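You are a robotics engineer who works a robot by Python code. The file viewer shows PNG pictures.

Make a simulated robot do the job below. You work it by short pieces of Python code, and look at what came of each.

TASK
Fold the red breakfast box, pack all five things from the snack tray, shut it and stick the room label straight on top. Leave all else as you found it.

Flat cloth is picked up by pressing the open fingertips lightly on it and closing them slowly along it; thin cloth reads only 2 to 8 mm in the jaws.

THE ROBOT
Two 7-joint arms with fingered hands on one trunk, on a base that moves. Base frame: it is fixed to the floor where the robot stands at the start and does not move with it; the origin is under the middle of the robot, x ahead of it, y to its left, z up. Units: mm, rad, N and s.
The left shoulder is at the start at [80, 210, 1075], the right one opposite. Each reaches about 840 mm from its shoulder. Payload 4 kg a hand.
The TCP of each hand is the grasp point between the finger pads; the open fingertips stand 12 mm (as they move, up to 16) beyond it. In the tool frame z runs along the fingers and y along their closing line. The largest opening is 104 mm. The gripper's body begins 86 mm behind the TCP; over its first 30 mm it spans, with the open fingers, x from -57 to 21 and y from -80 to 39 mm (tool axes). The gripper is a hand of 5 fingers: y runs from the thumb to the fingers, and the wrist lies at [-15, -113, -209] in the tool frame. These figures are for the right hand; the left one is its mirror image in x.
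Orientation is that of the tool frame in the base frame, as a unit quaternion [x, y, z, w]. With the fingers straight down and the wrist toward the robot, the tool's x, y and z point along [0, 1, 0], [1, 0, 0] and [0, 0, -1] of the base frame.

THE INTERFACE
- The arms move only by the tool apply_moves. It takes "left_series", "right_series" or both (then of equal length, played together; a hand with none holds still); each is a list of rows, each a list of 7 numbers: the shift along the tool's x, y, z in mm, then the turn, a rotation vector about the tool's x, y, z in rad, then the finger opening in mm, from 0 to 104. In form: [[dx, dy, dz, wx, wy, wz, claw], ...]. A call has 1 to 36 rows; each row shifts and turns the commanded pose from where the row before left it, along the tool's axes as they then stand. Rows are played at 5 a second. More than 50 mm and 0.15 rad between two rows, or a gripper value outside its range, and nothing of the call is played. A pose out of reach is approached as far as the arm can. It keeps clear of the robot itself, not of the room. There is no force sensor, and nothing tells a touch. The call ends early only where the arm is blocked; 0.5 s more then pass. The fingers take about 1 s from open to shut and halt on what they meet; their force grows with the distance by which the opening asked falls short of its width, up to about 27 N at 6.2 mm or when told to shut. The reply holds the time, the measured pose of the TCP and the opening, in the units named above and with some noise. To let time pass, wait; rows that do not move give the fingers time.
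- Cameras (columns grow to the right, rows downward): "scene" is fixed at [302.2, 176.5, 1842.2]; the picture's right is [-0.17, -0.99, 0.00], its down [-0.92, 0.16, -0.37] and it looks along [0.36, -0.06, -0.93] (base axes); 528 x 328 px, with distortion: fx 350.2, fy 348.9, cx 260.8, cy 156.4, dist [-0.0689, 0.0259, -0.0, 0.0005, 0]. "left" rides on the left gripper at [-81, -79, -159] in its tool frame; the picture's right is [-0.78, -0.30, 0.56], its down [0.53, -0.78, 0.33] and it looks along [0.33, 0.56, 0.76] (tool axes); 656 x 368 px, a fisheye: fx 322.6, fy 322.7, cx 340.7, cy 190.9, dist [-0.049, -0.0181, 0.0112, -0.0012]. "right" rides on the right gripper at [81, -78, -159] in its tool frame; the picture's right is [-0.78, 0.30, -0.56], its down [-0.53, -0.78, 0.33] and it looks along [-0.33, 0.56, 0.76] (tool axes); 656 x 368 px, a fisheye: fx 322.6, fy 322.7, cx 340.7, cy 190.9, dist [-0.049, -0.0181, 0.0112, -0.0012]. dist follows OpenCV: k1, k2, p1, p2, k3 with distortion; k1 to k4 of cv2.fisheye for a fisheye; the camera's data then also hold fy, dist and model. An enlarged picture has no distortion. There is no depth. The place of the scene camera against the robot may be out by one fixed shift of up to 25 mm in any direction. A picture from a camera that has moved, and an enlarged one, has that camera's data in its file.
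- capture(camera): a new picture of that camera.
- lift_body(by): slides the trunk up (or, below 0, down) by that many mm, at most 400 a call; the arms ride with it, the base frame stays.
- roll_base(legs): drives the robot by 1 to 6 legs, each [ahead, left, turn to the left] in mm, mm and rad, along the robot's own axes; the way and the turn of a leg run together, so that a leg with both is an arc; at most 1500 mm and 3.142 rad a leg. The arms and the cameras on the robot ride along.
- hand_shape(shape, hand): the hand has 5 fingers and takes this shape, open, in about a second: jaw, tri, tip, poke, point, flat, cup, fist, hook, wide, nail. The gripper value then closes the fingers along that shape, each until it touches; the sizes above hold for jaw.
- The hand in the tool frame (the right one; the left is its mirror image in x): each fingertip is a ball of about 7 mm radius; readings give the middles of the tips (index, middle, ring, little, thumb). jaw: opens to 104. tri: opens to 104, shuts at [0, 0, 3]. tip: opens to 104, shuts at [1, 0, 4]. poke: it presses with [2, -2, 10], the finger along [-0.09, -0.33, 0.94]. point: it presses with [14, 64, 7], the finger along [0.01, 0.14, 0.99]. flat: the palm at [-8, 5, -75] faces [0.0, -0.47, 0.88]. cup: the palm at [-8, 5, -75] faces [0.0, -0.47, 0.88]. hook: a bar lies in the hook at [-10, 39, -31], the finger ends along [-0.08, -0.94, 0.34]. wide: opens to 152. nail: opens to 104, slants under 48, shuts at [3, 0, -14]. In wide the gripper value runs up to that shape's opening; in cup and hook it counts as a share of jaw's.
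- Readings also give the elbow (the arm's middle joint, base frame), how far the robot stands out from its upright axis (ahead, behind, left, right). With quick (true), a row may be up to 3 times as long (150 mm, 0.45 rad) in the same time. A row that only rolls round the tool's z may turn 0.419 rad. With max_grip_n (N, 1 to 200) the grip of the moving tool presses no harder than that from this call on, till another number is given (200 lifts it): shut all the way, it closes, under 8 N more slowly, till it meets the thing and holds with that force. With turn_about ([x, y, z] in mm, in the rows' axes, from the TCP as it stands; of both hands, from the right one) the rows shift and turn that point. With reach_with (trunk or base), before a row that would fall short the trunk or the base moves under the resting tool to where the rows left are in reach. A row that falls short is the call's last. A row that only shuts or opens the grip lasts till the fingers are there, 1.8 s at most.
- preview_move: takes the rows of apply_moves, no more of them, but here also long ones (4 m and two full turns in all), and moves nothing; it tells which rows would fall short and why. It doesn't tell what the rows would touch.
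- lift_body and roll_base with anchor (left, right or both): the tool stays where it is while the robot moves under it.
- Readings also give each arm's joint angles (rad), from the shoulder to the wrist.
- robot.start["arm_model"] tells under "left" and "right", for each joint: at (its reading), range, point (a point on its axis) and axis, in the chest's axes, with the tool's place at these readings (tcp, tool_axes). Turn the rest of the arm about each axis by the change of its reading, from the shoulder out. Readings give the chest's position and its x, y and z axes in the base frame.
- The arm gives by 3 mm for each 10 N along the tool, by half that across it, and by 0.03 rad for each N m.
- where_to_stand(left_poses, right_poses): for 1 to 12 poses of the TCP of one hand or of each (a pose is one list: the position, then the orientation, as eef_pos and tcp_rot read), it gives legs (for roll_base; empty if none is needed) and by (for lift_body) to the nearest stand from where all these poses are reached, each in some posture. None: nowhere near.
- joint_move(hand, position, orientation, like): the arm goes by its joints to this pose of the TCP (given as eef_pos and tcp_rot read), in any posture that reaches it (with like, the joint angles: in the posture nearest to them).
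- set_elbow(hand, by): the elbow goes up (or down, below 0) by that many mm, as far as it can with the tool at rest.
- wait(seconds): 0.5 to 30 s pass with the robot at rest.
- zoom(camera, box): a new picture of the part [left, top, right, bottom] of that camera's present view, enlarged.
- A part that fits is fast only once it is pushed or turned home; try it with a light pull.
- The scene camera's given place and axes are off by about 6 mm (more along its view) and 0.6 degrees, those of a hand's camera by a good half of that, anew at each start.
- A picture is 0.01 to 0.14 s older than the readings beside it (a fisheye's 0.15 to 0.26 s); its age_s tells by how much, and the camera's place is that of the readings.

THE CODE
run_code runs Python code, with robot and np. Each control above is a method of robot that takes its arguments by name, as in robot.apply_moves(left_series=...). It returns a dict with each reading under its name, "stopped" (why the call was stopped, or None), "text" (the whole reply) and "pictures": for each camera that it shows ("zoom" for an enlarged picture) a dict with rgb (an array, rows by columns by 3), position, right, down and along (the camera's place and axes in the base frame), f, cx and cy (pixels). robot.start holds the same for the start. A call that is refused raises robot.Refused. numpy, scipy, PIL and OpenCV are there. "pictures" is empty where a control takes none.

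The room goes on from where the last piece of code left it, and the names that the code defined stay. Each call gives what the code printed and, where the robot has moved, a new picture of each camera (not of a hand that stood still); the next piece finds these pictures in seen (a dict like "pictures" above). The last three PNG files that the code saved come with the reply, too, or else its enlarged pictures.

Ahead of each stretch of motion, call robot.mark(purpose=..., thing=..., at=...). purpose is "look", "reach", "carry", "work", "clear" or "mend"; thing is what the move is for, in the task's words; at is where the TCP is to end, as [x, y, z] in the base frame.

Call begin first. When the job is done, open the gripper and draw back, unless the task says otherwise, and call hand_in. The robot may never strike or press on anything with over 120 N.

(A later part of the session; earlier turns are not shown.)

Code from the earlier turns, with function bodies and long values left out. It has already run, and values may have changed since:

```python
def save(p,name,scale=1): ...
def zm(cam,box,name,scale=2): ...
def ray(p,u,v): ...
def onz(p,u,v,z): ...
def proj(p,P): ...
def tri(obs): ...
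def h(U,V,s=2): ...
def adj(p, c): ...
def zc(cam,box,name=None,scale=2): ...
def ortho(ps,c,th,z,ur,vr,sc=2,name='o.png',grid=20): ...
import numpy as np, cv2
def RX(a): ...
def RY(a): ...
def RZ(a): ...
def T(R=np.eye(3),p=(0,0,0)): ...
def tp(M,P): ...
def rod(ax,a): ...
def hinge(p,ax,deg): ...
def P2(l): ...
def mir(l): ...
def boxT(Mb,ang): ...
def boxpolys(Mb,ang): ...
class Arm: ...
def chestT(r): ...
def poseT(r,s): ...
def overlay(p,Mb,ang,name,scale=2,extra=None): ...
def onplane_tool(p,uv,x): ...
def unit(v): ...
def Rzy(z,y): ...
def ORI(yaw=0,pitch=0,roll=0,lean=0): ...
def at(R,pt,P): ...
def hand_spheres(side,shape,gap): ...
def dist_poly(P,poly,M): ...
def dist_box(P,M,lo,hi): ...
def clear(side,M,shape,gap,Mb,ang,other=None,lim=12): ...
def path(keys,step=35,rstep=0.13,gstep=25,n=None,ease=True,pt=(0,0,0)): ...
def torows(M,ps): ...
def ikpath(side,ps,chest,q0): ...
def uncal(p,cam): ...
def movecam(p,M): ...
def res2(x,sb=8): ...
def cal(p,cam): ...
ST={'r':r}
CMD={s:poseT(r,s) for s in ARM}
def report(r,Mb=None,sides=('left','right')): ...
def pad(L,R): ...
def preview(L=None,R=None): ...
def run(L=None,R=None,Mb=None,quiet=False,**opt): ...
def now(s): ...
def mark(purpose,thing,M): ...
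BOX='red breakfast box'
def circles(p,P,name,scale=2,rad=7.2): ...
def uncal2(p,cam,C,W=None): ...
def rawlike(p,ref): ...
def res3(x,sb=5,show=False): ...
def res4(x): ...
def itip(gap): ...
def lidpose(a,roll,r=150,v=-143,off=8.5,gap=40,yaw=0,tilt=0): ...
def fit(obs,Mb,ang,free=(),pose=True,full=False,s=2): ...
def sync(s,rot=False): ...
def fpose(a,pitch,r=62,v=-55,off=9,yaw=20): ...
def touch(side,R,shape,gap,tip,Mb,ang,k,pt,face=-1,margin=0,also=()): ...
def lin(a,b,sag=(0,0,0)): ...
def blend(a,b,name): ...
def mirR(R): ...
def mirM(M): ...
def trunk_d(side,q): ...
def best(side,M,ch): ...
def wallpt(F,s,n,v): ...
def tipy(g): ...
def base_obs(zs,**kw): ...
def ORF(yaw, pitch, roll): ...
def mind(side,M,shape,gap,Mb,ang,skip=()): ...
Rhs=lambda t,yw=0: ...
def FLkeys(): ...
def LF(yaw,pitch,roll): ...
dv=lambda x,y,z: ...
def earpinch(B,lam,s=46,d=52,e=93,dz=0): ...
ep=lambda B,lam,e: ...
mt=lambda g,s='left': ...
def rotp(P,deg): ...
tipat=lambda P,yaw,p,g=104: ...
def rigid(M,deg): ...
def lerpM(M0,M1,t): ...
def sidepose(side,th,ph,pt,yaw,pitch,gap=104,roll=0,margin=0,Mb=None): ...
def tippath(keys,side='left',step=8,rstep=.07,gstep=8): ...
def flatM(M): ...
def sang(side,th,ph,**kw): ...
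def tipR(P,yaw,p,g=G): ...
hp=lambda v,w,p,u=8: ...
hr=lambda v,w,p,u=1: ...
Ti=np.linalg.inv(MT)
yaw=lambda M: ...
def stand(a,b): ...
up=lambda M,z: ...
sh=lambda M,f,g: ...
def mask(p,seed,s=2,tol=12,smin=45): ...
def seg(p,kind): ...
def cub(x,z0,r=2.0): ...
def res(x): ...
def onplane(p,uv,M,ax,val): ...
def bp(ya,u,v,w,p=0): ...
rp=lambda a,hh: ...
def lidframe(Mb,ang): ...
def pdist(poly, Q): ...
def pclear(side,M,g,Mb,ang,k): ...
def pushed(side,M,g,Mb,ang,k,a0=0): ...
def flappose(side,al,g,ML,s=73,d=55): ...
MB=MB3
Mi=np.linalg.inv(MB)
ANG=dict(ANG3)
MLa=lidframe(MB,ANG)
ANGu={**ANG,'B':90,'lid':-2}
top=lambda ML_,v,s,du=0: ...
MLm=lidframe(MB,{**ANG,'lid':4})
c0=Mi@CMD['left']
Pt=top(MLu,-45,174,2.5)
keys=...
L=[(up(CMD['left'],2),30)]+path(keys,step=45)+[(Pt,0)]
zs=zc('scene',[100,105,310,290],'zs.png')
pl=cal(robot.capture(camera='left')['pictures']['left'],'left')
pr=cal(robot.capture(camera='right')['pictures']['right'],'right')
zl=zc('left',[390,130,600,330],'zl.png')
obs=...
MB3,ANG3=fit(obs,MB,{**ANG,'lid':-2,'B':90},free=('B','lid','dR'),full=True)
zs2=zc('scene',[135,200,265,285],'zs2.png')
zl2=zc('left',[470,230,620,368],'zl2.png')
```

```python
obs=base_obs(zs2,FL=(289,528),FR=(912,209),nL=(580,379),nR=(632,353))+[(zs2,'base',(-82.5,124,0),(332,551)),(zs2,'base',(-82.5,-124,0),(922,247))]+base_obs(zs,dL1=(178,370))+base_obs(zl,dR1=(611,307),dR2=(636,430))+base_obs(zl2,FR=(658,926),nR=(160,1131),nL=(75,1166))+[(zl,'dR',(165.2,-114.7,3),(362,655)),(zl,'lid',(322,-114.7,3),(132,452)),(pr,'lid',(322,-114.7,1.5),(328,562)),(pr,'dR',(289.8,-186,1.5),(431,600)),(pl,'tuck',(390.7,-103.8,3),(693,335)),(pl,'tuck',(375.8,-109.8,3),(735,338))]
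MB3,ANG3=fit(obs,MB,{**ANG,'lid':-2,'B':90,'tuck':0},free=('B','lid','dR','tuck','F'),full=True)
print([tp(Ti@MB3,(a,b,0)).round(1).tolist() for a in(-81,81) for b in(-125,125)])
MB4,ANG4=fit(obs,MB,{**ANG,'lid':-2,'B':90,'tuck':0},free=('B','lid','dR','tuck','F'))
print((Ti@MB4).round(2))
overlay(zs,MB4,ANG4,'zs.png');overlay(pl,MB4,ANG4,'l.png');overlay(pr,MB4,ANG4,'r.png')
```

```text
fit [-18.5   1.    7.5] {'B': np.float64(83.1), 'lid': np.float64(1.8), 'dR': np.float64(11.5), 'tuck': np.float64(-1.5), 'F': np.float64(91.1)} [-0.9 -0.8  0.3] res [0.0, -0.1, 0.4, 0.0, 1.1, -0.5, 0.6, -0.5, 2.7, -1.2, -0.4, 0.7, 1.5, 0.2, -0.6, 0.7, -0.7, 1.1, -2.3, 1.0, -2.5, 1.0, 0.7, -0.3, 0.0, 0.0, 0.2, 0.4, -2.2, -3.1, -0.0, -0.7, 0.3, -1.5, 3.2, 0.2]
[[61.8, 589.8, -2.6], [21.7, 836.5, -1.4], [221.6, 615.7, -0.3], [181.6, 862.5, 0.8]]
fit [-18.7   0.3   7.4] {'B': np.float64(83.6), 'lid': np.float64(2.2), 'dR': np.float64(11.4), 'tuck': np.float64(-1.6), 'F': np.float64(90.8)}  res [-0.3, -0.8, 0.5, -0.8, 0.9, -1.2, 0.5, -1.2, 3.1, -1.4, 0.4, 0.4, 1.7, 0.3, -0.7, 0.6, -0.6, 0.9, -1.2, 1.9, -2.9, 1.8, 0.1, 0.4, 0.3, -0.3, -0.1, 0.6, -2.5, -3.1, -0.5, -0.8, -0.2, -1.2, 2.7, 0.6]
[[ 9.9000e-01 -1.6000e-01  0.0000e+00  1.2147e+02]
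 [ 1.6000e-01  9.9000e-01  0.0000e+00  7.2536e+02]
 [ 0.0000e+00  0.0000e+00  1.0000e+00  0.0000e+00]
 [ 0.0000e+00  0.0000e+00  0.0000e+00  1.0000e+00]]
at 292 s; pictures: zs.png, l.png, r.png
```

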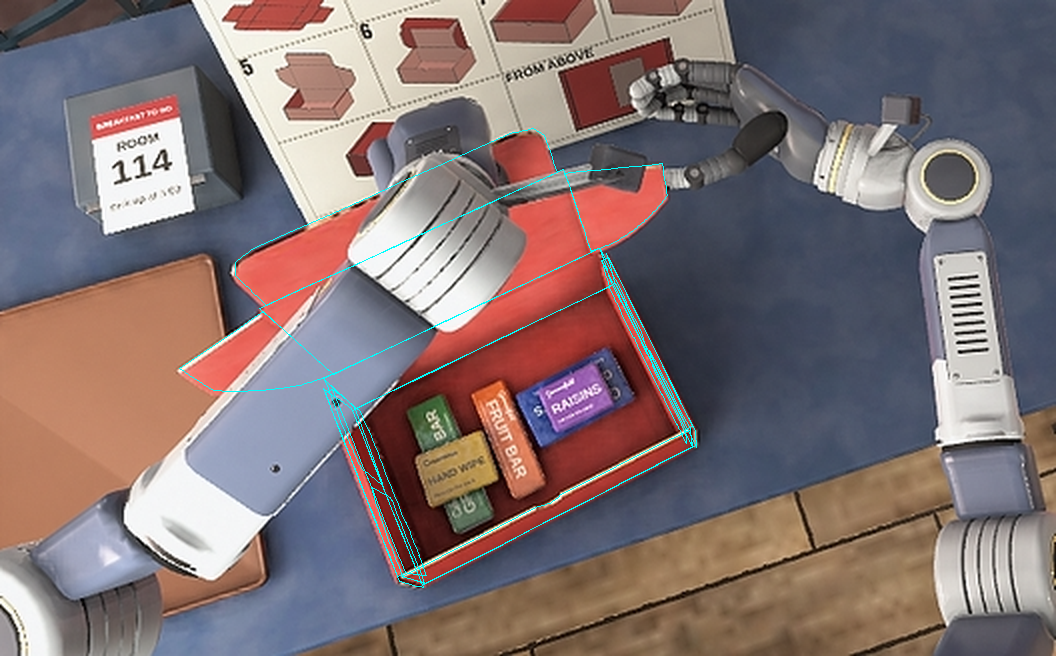

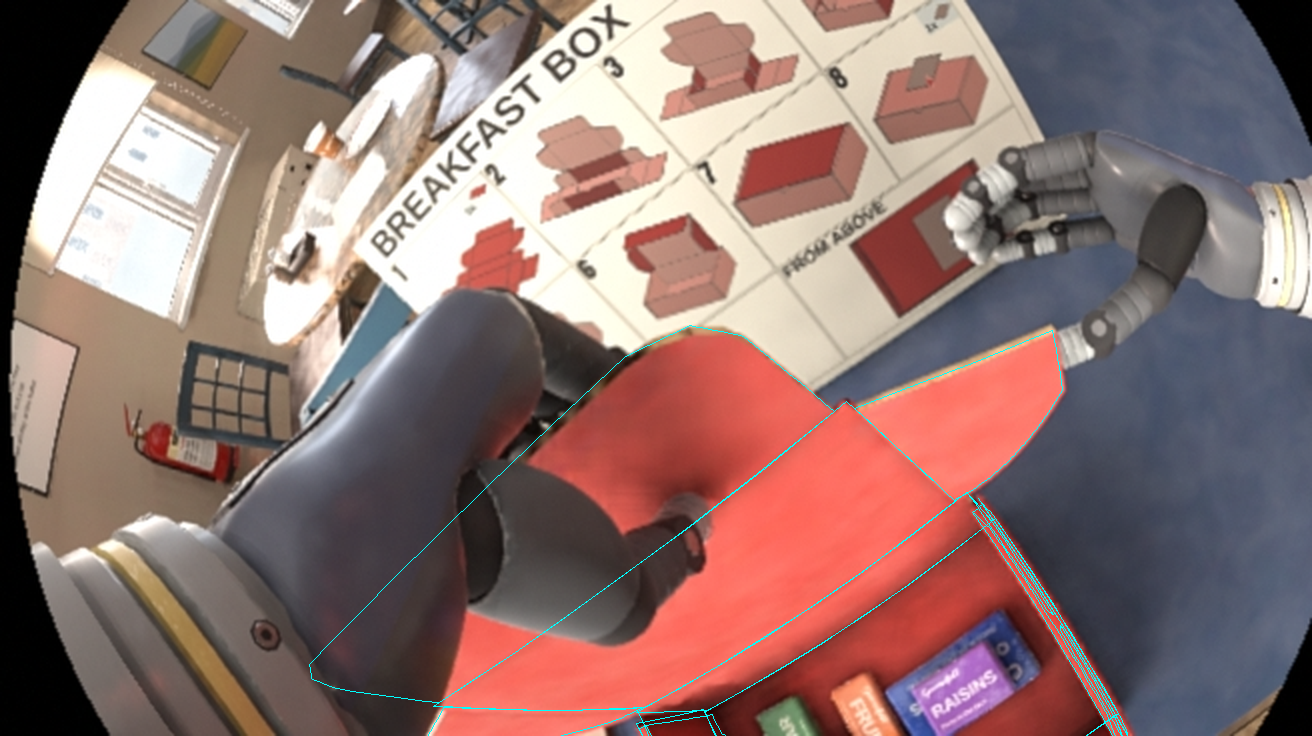

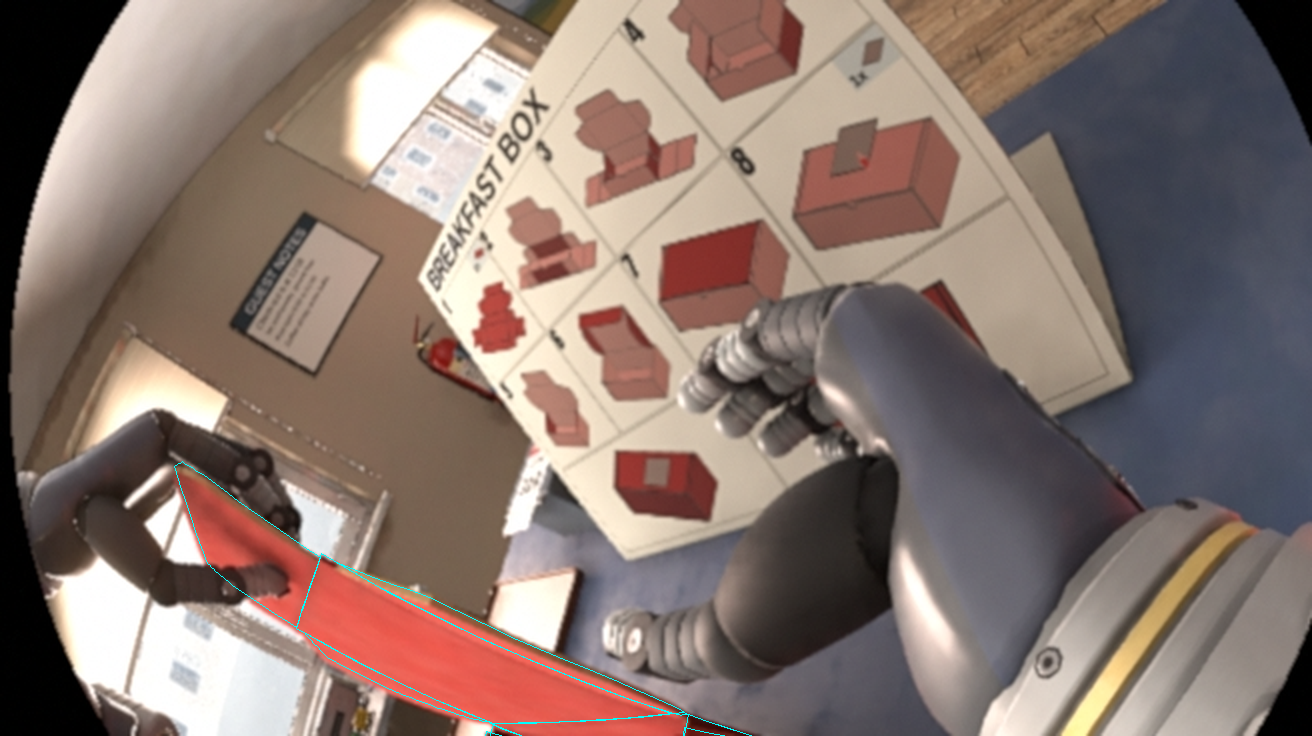

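```python
MB=MB4;Mi=np.linalg.inv(MB);ANG=dict(ANG4);ML=lidframe(MB,ANG)
print(tp(Mi,CMD['right'][:3,3]).round(0),pclear('right',CMD['right'],70,MB,ANG,'dR'))
seq=((6,60),(14,60),(24,60),(35,60),(47,60),(59,59),(71,58))
R=[(flappose('right',al,70,ML,d=d),70) for al,d in seq]
R=[(lerpM(CMD['right'],R[0][0],.5),70)]+R
a=11
for M,g in R:
    a,nm,Q,d=pushed('right',M,g,MB,ANG,'dR',a);print(tp(Mi,M[:3,3]).round(0),a,nm,[c for c in clear('right',M,'jaw',g,MB,{**ANG,'dR':a},lim=15,other=('left',CMD['left'],'jaw',3)) if c[0]!='dR'])
L=[(up(CMD['left'],-1.5),0)]+[(up(CMD['left'],-3),0)]*(len(R)-1)
preview(L=L,R=R)
mark('work',BOX,R[-1][0])
r=run(L=L,R=R,Mb=MB)
zs=zc('scene',[100,105,310,290],'zs.png')
pl=cal(robot.capture(camera='left')['pictures']['left'],'left');overlay(pl,MB,{**ANG,'dR':71},'l.png')
pr=cal(robot.capture(camera='right')['pictures']['right'],'right');overlay(pr,MB,{**ANG,'dR':71},'r.png')
```

```text
[ 138. -203.  150.] (np.float64(9.365831306050076), 'ttip', array([ 234.60873716, -191.84579225,  -17.08130272]))
[ 139. -190.  151.] 11 ttip []
[ 140. -178.  152.] 11 ttip []
[ 132. -178.  153.] 14.0 ttip []
[ 122. -176.  153.] 24.5 ttip []
[ 111. -171.  154.] 35.0 ttip []
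[ 100. -165.  155.] 47.0 ttip []
[  92. -155.  156.] 59.0 ttip []
[  86. -144.  156.] 71.0 ttip []
8 rows: every row is in reach
left fingertips at the last pose, as now bent (base frame): [[636.0, 281.0, 1031.0], [633.0, 299.0, 1033.0], [632.0, 315.0, 1034.0], [632.0, 330.0, 1046.0], [624.0, 284.0, 1036.0]]
right fingertips at the last pose, as now bent (base frame): [[677.0, 215.0, 939.0], [675.0, 214.0, 922.0], [675.0, 210.0, 905.0], [680.0, 198.0, 891.0], [595.0, 189.0, 939.0]]
left tcp [ 98.9 -58.3 258.7] err [-2.8  0.5  4.8] [ 0.    -0.005 -0.003] gap 5.5 q [-0.16  1.83 -1.31  0.91  1.06 -1.64  1.03]
    tips tool [[-6.0, 8.5, 3.5], [11.0, 7.0, 2.0], [27.3, 6.9, -0.2], [41.9, 7.3, -12.1], [-1.1, -3.2, 0.4]] 
    tips [[106.4, -65.4, 254.9], [107.2, -48.3, 256.5], [109.3, -32.2, 258.7], [112.0, -17.8, 270.6], [95.5, -59.0, 258.4]]
right tcp [  84.9 -145.3  156.5] err [-1.1 -0.9  0.4] [0.001 0.    0.001] gap 70.4 q [ 0.8   0.85 -0.77  1.08  2.02 -1.25  0.24]
    tips tool [[5.5, 42.5, 4.3], [-11.2, 42.6, 4.4], [-27.7, 41.0, -0.4], [-41.8, 44.2, -13.1], [0.0, -43.9, 3.0]] 
    tips [[127.7, -140.9, 158.8], [126.5, -140.8, 142.2], [123.7, -145.6, 125.8], [125.9, -158.3, 111.5], [41.1, -142.3, 159.8]]
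t 294.1 stopped None chest [32.6, 303.0, 1075.7]
at 294 s; pictures: scene, right, left, zs.png, l.png, r.png
```

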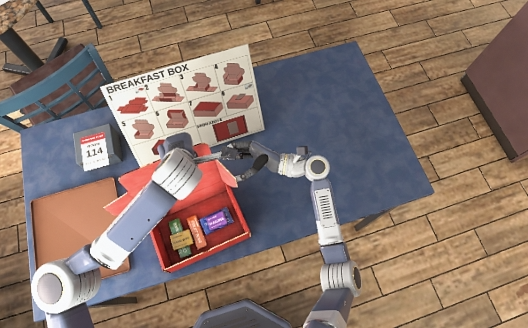

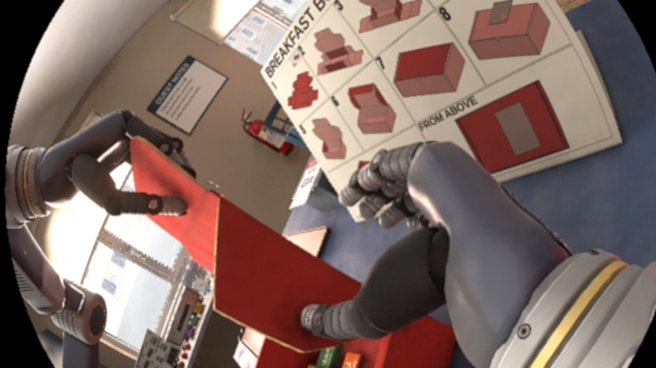

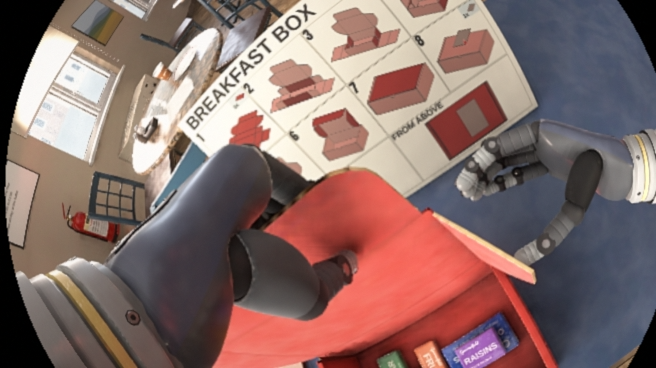

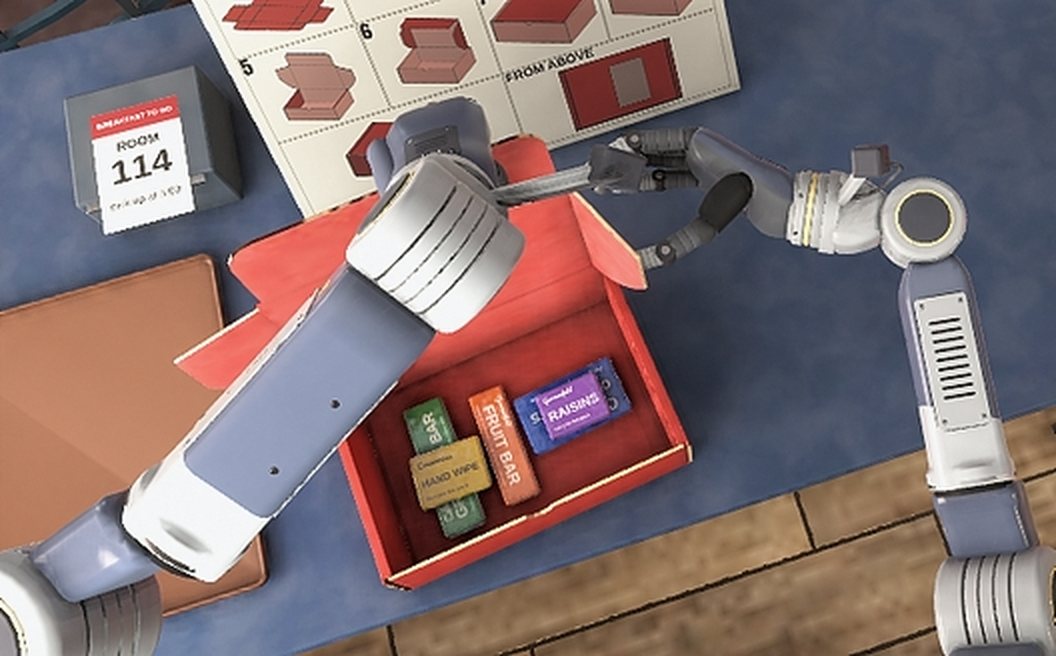

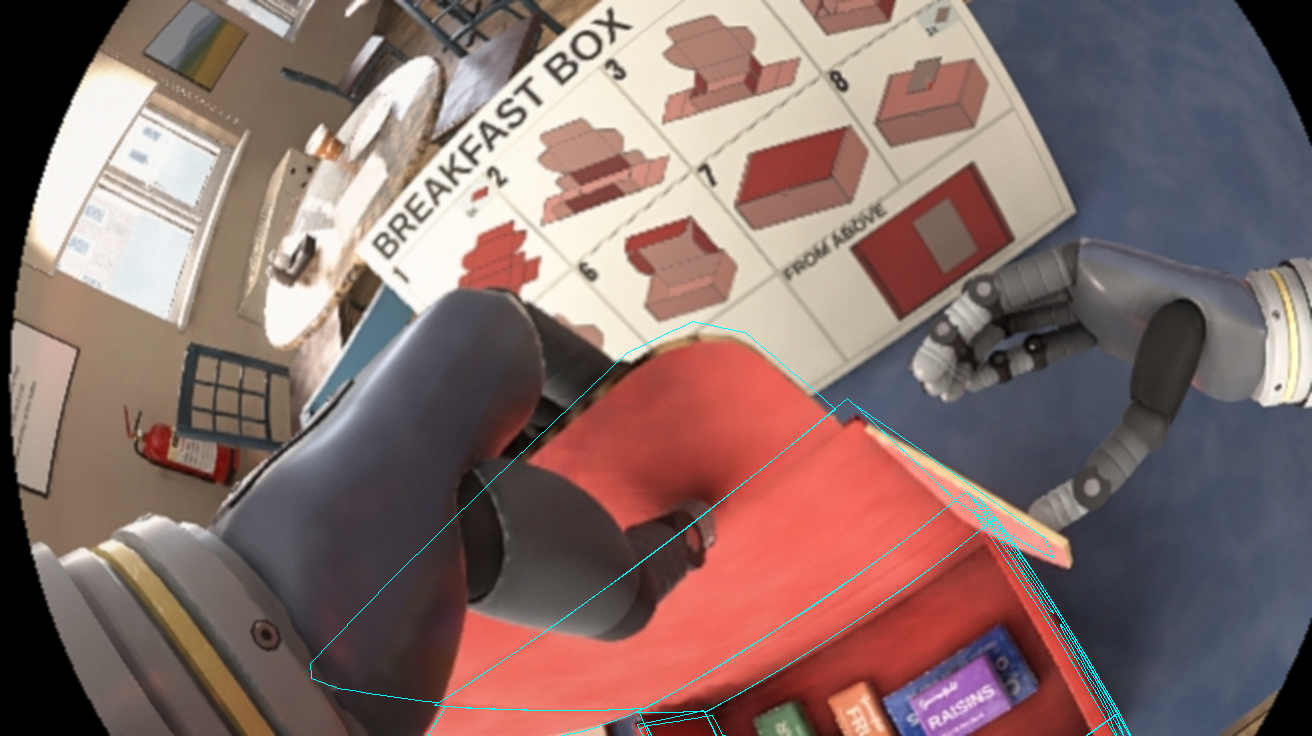

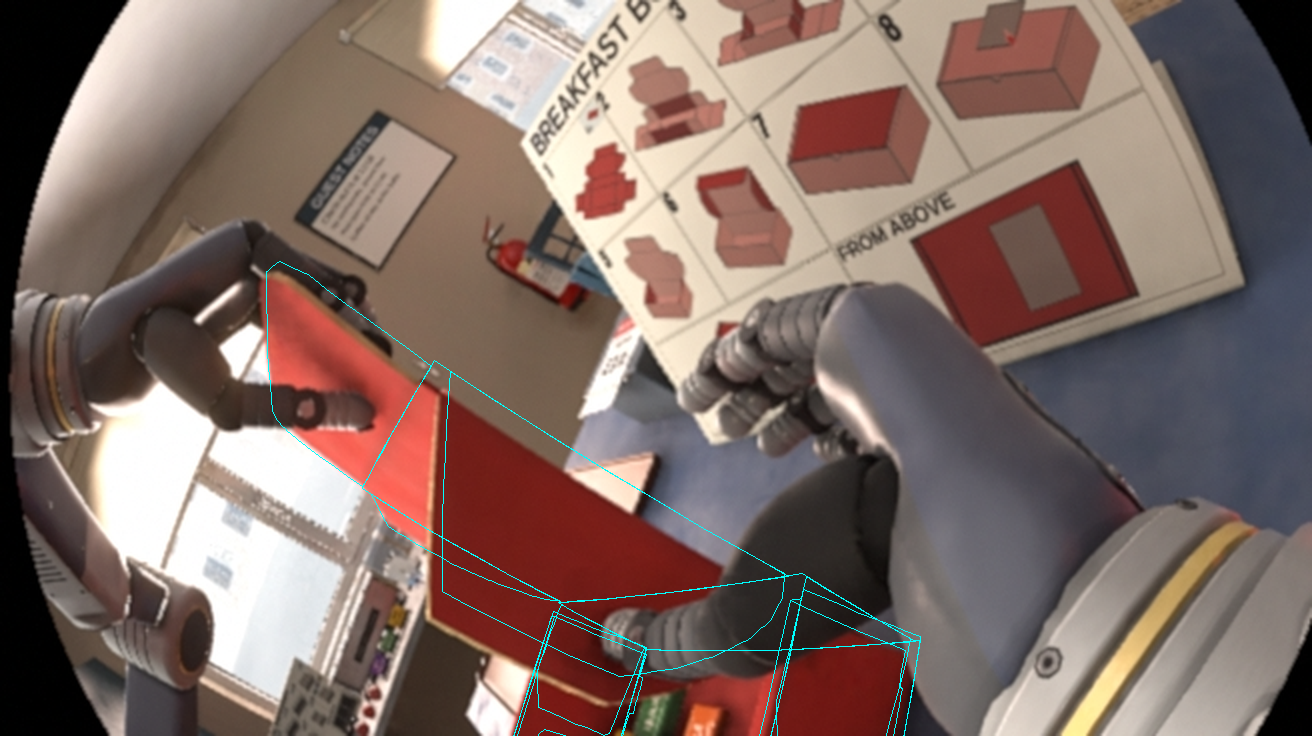

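```python
obs=base_obs(zs,FL=(389,579),FR=(685,446),dL1=(174,361))+[(zs,'base',(-82.5,124,0),(410,589)),(zs,'base',(-82.5,-124,0),(692,463))]+[(pl,'lid',(322,-114.7,3),(857,420)),(pl,'dR',(289.8,-186,1.5),(1068,546)),(pl,'dR',(232.4,-186,1.5),(1068,566)),(pr,'dR',(289.8,-186,1.5),(429,619)),(pr,'lid',(322,-114.7,1.5),(437,388)),(pl,'tuck',(390.7,-103.8,3),(697,343))]
MB4,ANG4=fit(obs,MB,{**ANG,'dR':68},free=('B','lid','dR'))
print((Ti@MB4).round(2))
ML4=lidframe(MB4,ANG4);print((np.linalg.inv(ML)@ML4).round(2))
print('left pinch in lid frame',tp(np.linalg.inv(ML4)@poseT(ST['r'],'left'),ST['r']['left_fingertips']).round(1))
print('right tips in lid frame',tp(np.linalg.inv(ML4)@poseT(ST['r'],'right'),ST['r']['right_fingertips']).round(1))
print(pclear('right',poseT(ST['r'],'right'),70,MB4,ANG4,'dR'))
```

```text
fit [-3.6  6.1 -2.9] {'B': np.float64(84.7), 'lid': np.float64(-0.5), 'dR': np.float64(64.2)}  res [-0.7, 0.1, -0.8, -0.1, 1.4, 0.5, 2.4, -0.0, -2.8, 0.7, 0.9, 0.4, -1.3, -0.0, 0.5, 0.5, 1.1, -2.5, -3.7, -2.9, 1.1, -0.3]
[[ 9.9000e-01 -1.1000e-01  0.0000e+00  1.1698e+02]
 [ 1.1000e-01  9.9000e-01  0.0000e+00  7.3084e+02]
 [ 0.0000e+00  0.0000e+00  1.0000e+00  0.0000e+00]
 [ 0.0000e+00  0.0000e+00  0.0000e+00  1.0000e+00]]
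[[ 1.    0.05  0.03 -5.28]
 [-0.05  1.   -0.01  1.66]
 [-0.03  0.    1.   -0.23]
 [ 0.    0.    0.    1.  ]]
left pinch in lid frame [[  7.3 -65.9 173.8]
 [  7.1 -48.8 175.4]
 [  8.1 -32.6 177.7]
 [  8.9 -18.1 189.7]
 [ -4.2 -60.  176.1]]
right tips in lid frame [[  41.9 -140.3   80.7]
 [  42.5 -140.2   64. ]
 [  41.5 -145.1   47.5]
 [  45.8 -157.7   33.5]
 [ -44.1 -146.    73. ]]
(np.float64(1.4428670503445256), 'ttip', array([ 235.69478066, -166.87571616,  -10.24286705]))
at 294 s; pictures: none, as the robot has not moved
```

```python
MB=MB4;Mi=np.linalg.inv(MB);ANG=dict(ANG4);ML=lidframe(MB,ANG)
seq=((76,70,55),(89,70,55),(102,66,55),(115,60,55),(128,52,55),(140,43,55),(151,34,55),(160,26,55),(167,19,55))
R=[(flappose('right',al,g,ML,d=d,s=75),g) for al,g,d in seq]
a=64
for M,g in R:
    a,nm,Q,d=pushed('right',M,g,MB,ANG,'dR',a);print(tp(Mi,M[:3,3]).round(0),a,nm,[c for c in clear('right',M,'jaw',g,MB,{**ANG,'dR':a},lim=8,other=('left',CMD['left'],'jaw',3)) if c[0]!='dR'])
preview(R=R)
mark('work',BOX,R[-1][0])
r=run(R=R,Mb=ML);report(r,ML,['left'])
zs=zc('scene',[100,105,310,290],'zs.png')
pl=cal(robot.capture(camera='left')['pictures']['left'],'left');overlay(pl,MB,{**ANG,'dR':167},'l.png')
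pr=cal(robot.capture(camera='right')['pictures']['right'],'right');overlay(pr,MB,{**ANG,'dR':167},'r.png')
```

```text
[  87. -139.  158.] 76.0 ttip []
[  84. -127.  159.] 89.5 ttip []
[  81. -114.  159.] 103.0 ttip []
[  80. -102.  159.] 115.0 ttip []
[ 81. -90. 159.] 128.5 ttip [('lid', 'l2', 7.3)]
[ 83. -81. 159.] 140.5 ttip [('lid', 'l1', 5.3)]
[ 86. -73. 158.] 151.0 ttip [('lid', 'itip', 5.1)]
[ 89. -69. 158.] 160.0 ttip [('lid', 'itip', 4.4)]
[ 92. -66. 158.] 167.5 ttip [('lid', 'itip', 3.6)]
9 rows: every row is in reach
right fingertips at the last pose, as now bent (base frame): [[653.0, 289.0, 940.0], [652.0, 289.0, 923.0], [651.0, 285.0, 906.0], [655.0, 272.0, 892.0], [570.0, 267.0, 942.0]]
right tcp [ -5.4 -64.9  75.5] err [-1.3  0.7  0.5] [-0.004  0.004  0.005] gap 34.6 q [ 0.78  0.73 -0.86  1.35  1.87 -1.01  0.44]
    tips tool [[6.2, 25.8, 3.8], [-11.4, 17.9, 3.2], [-28.3, 19.7, -0.4], [-42.4, 21.5, -12.9], [-0.3, -25.1, 3.2]] 
    tips [[20.4, -60.9, 81.6], [12.4, -61.6, 64.0], [14.1, -65.3, 47.1], [16.0, -77.8, 33.1], [-30.6, -61.8, 75.3]]
t 296.4 stopped None chest [32.4, 303.2, 1075.2]
left tcp [ -0.5 -59.1 176.7] err [-2.8  0.5  4.4] [-0.001 -0.006 -0.003] gap 5.8 q [-0.16  1.83 -1.31  0.9   1.06 -1.63  1.02]
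    tips tool [[-4.9, 8.4, 3.3], [11.0, 7.0, 2.0], [28.3, 7.3, 0.9], [42.9, 6.7, -11.9], [-1.1, -3.2, 0.4]] 
    tips [[7.7, -64.7, 174.0], [7.5, -48.7, 175.3], [9.1, -31.5, 176.6], [8.8, -16.9, 189.4], [-3.7, -59.9, 176.1]]
t 296.4 stopped None chest [32.4, 303.2, 1075.2]
at 297 s; pictures: scene, right, zs.png, l.png, r.png
```

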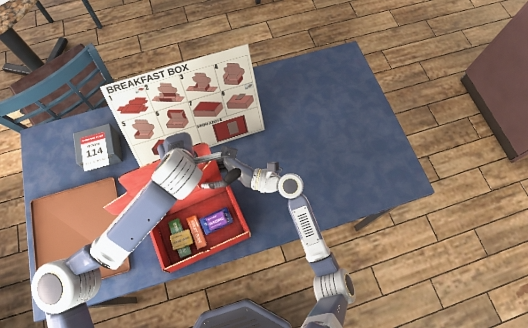

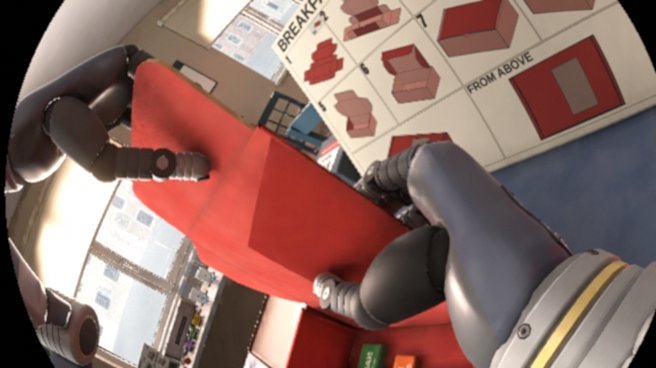

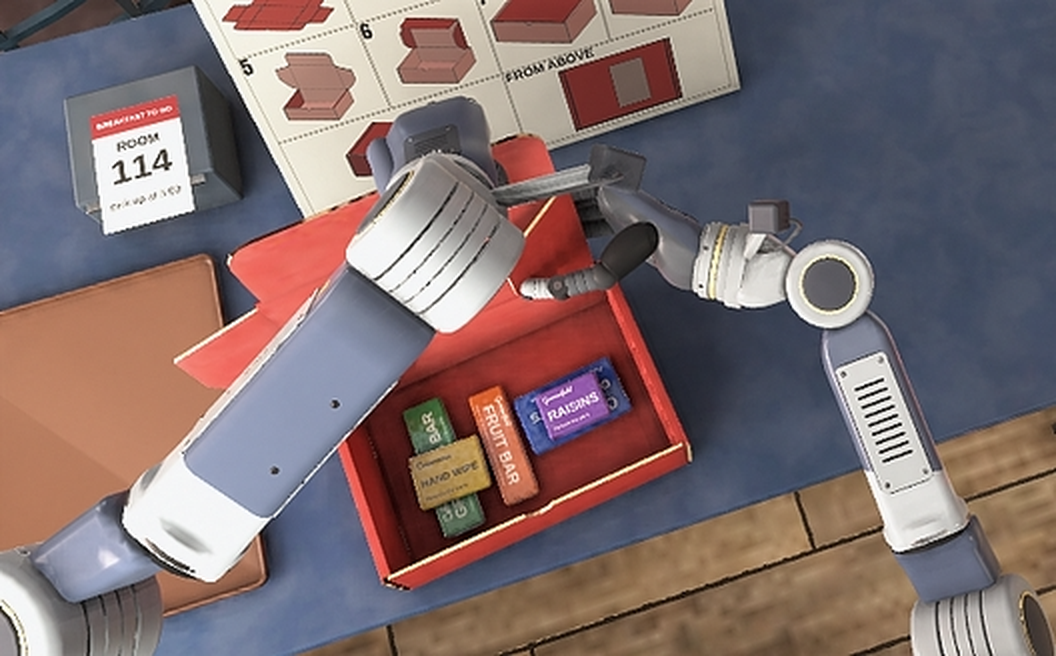

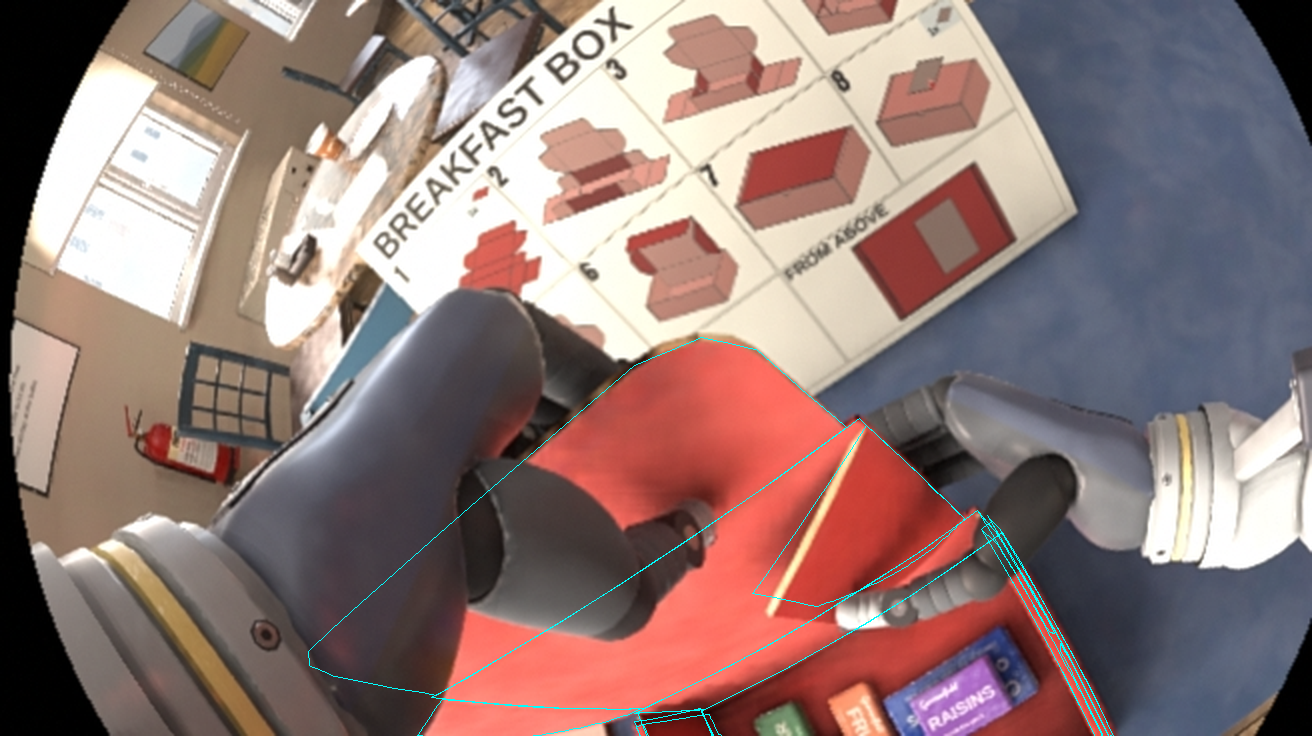

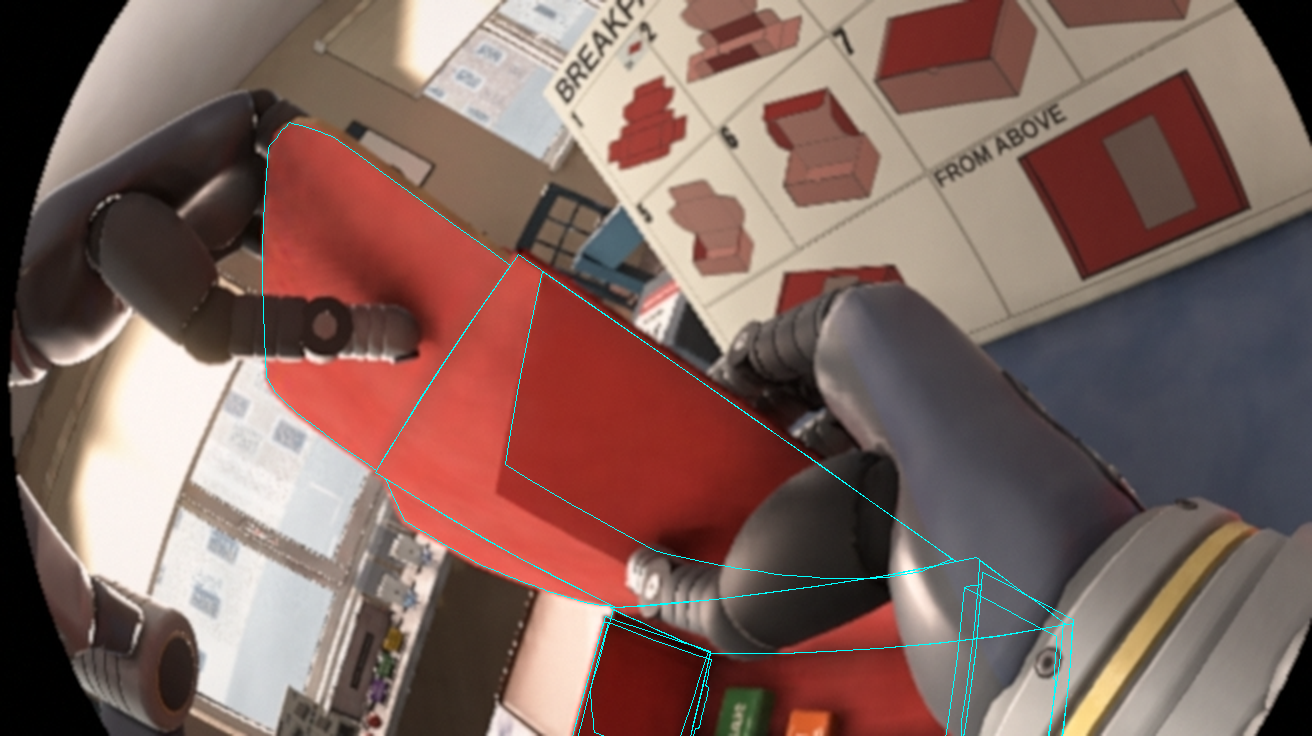

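```python
r=robot.wait(seconds=0.5);ST['r']=r;report(r,ML)
pl=cal(robot.capture(camera='left')['pictures']['left'],'left');overlay(pl,MB,{**ANG,'dR':167},'l.png')
```

```text
left tcp [ -0.5 -58.9 176.6] err [-2.9  0.7  4.3] [-0.001 -0.006 -0.002] gap 6.1 q [-0.16  1.83 -1.31  0.9   1.06 -1.64  1.02]
    tips tool [[-5.4, 7.9, 3.2], [9.6, 7.2, 2.5], [28.7, 6.9, -0.2], [42.9, 6.7, -11.9], [-1.1, -3.2, 0.4]] 
    tips [[7.1, -64.9, 173.9], [7.6, -49.9, 174.7], [8.6, -30.8, 177.5], [8.7, -16.7, 189.3], [-3.8, -59.7, 176.0]]
right tcp [ -3.6 -63.9  77.2] err [0.5 1.7 2.2] [-0.001  0.001 -0.   ] gap 22.5 q [ 0.78  0.72 -0.86  1.35  1.87 -1.01  0.44]
    tips tool [[6.1, 15.8, 3.0], [-10.5, 13.4, 3.4], [-28.4, 14.0, 0.0], [-42.3, 14.7, -11.7], [1.2, -13.5, 0.7]] 
    tips [[12.2, -60.9, 83.3], [9.8, -60.5, 66.7], [10.4, -63.9, 48.8], [11.1, -75.6, 34.9], [-17.1, -63.2, 78.4]]
t 297.4 stopped None chest [32.4, 303.5, 1075.2]
at 297 s; pictures: scene, right, l.png
```

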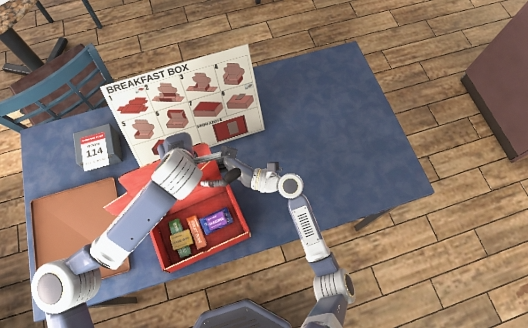

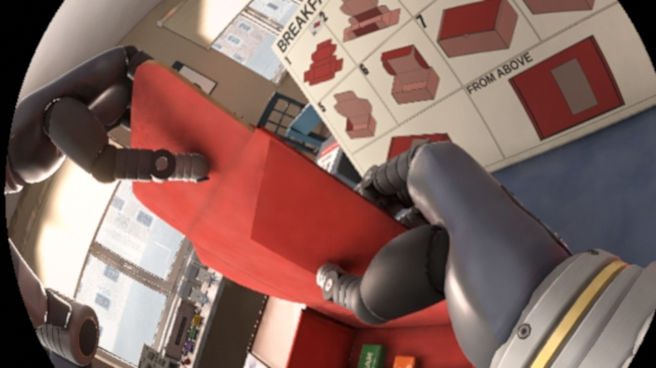

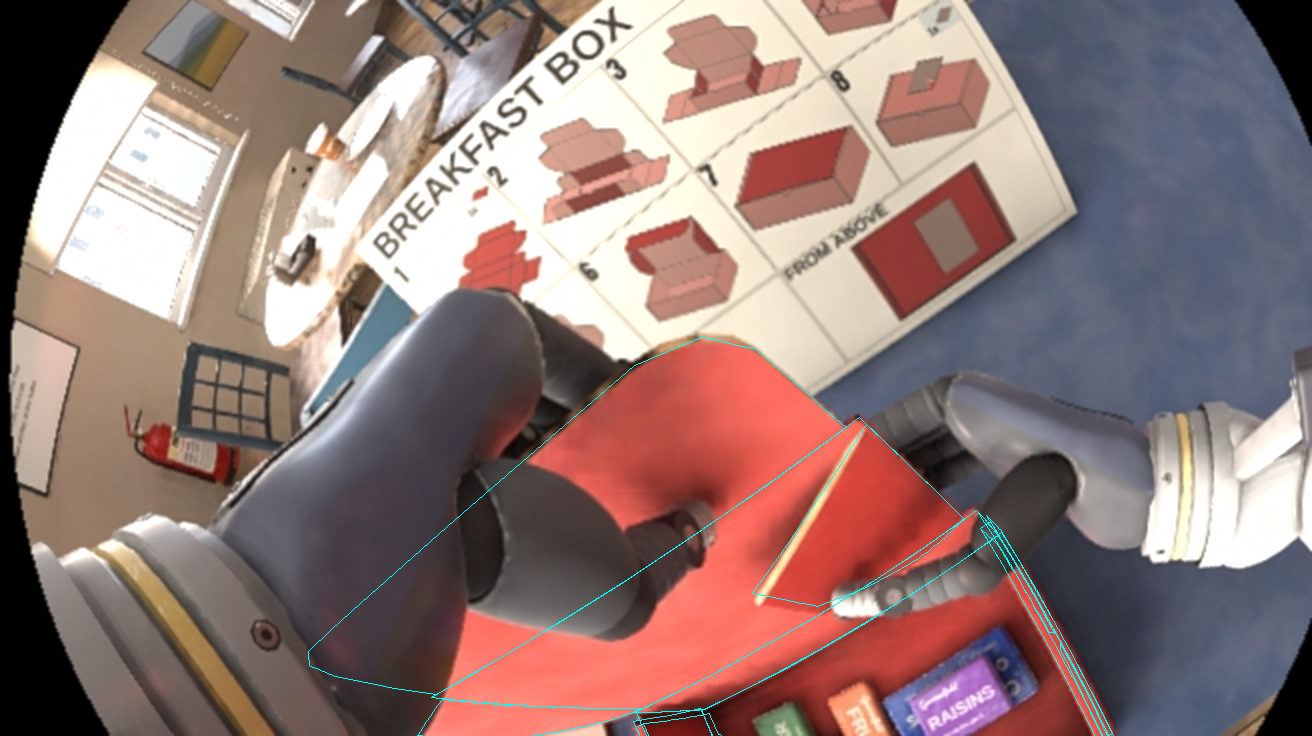

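```python
seq=((160,36,55),(140,52,55),(118,64,55),(96,70,55),(76,70,56))
R=[(flappose('right',al,g,ML,d=d,s=75),g) for al,g,d in seq]
R.append((R[-1][0]@T(p=(10,0,-22)),70))
mark('clear',BOX,R[-1][0])
r=run(R=R,Mb=ML)
zs=zc('scene',[100,105,310,290],'zs.png')
pl=cal(robot.capture(camera='left')['pictures']['left'],'left');overlay(pl,MB,{**ANG,'dR':90},'l.png')
pr=cal(robot.capture(camera='right')['pictures']['right'],'right');overlay(pr,MB,{**ANG,'dR':90},'r.png')
```

```text
right tcp [  -9.1 -161.4   84.4] err [ 0.9 -0.1 -0.6] [-0.001  0.003  0.002] gap 68.8 q [ 0.86  0.83 -0.76  1.16  1.97 -1.23  0.34]
    tips tool [[5.4, 42.9, 4.2], [-10.2, 42.1, 4.5], [-27.1, 42.3, 0.0], [-42.2, 43.4, -13.0], [-0.2, -42.3, 3.6]] 
    tips [[33.9, -157.1, 89.7], [33.0, -156.8, 74.1], [33.2, -161.3, 57.2], [34.3, -174.4, 42.1], [-51.4, -157.9, 84.3]]
t 299.9 stopped None chest [32.6, 302.8, 1075.5]
at 300 s; pictures: scene, right, zs.png, l.png, r.png
```

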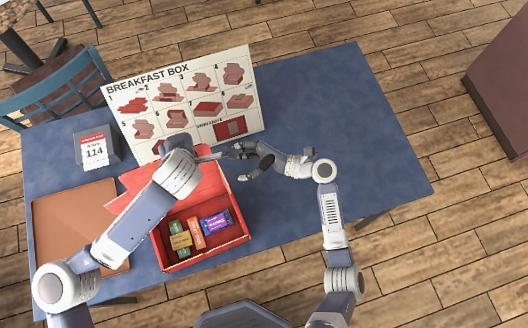

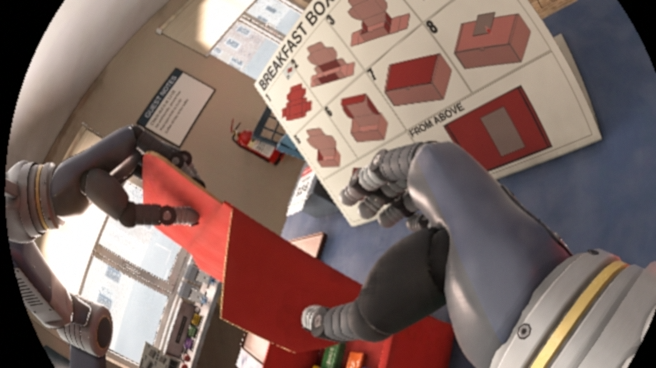

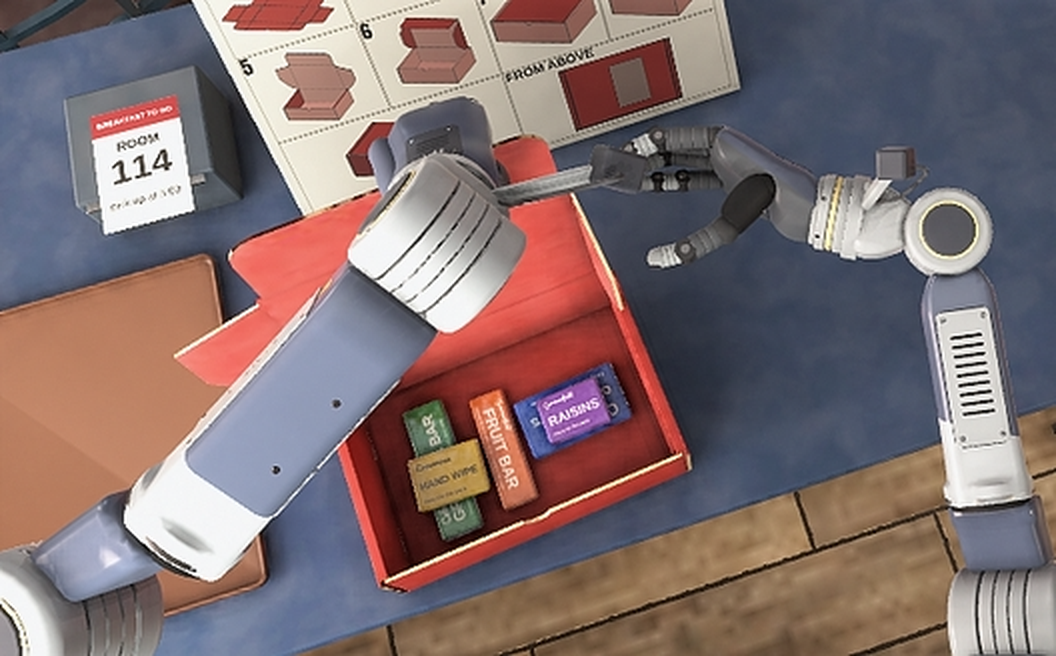

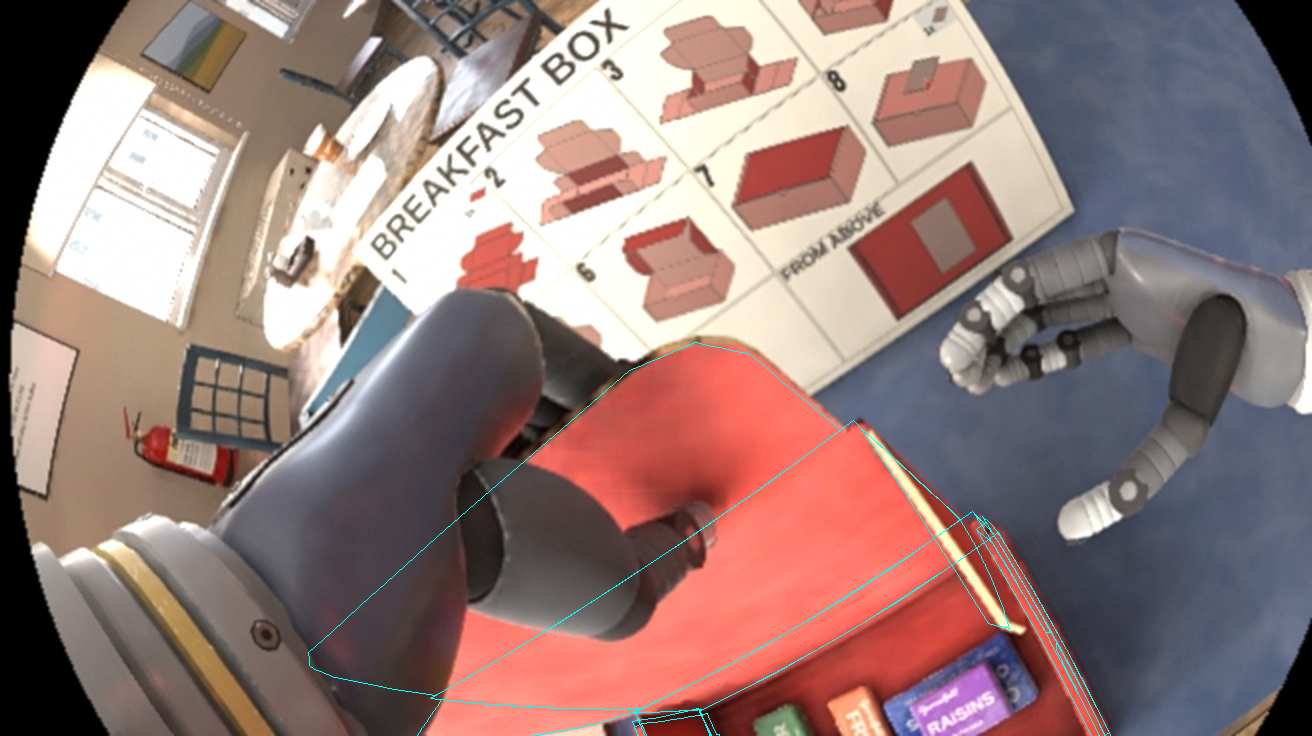

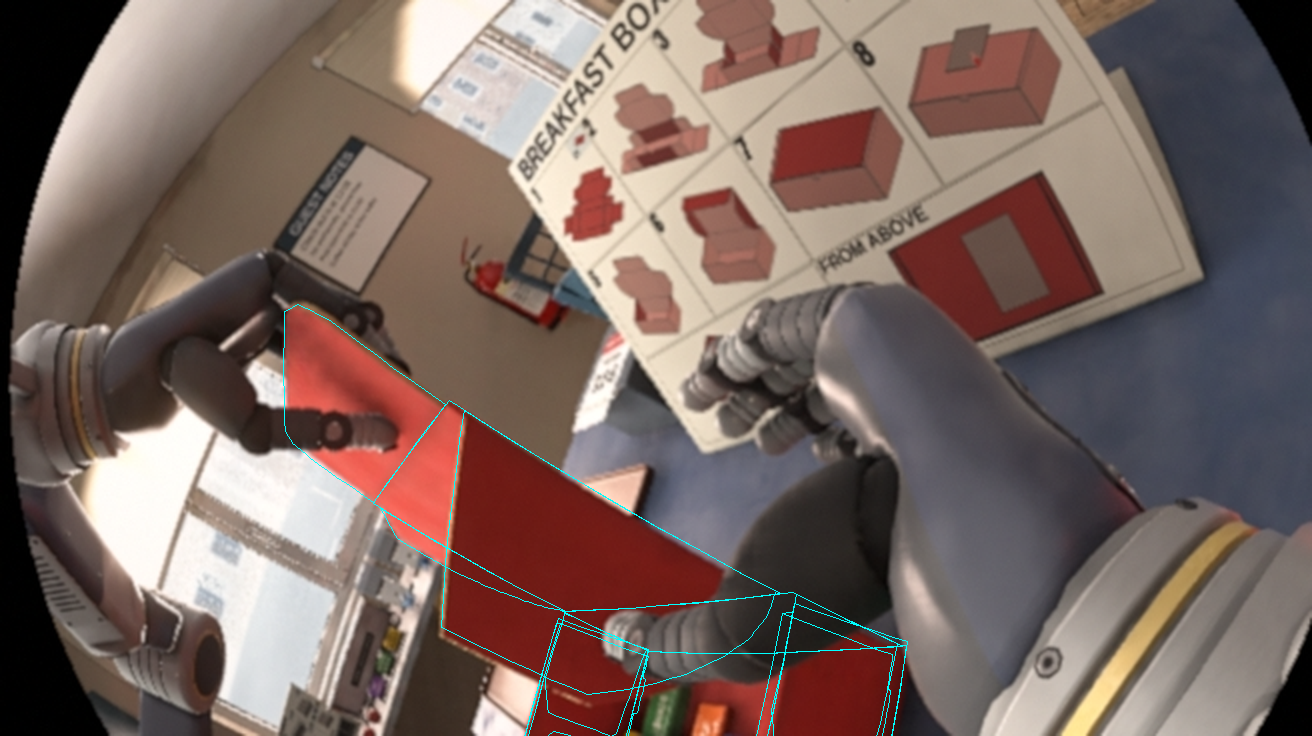

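```python
zl=zc('left',[410,190,560,340],'zl.png')
zs2=zc('scene',[135,170,265,285],'zs2.png')
```

```text
at 300 s; pictures: zl.png, zs2.png
```

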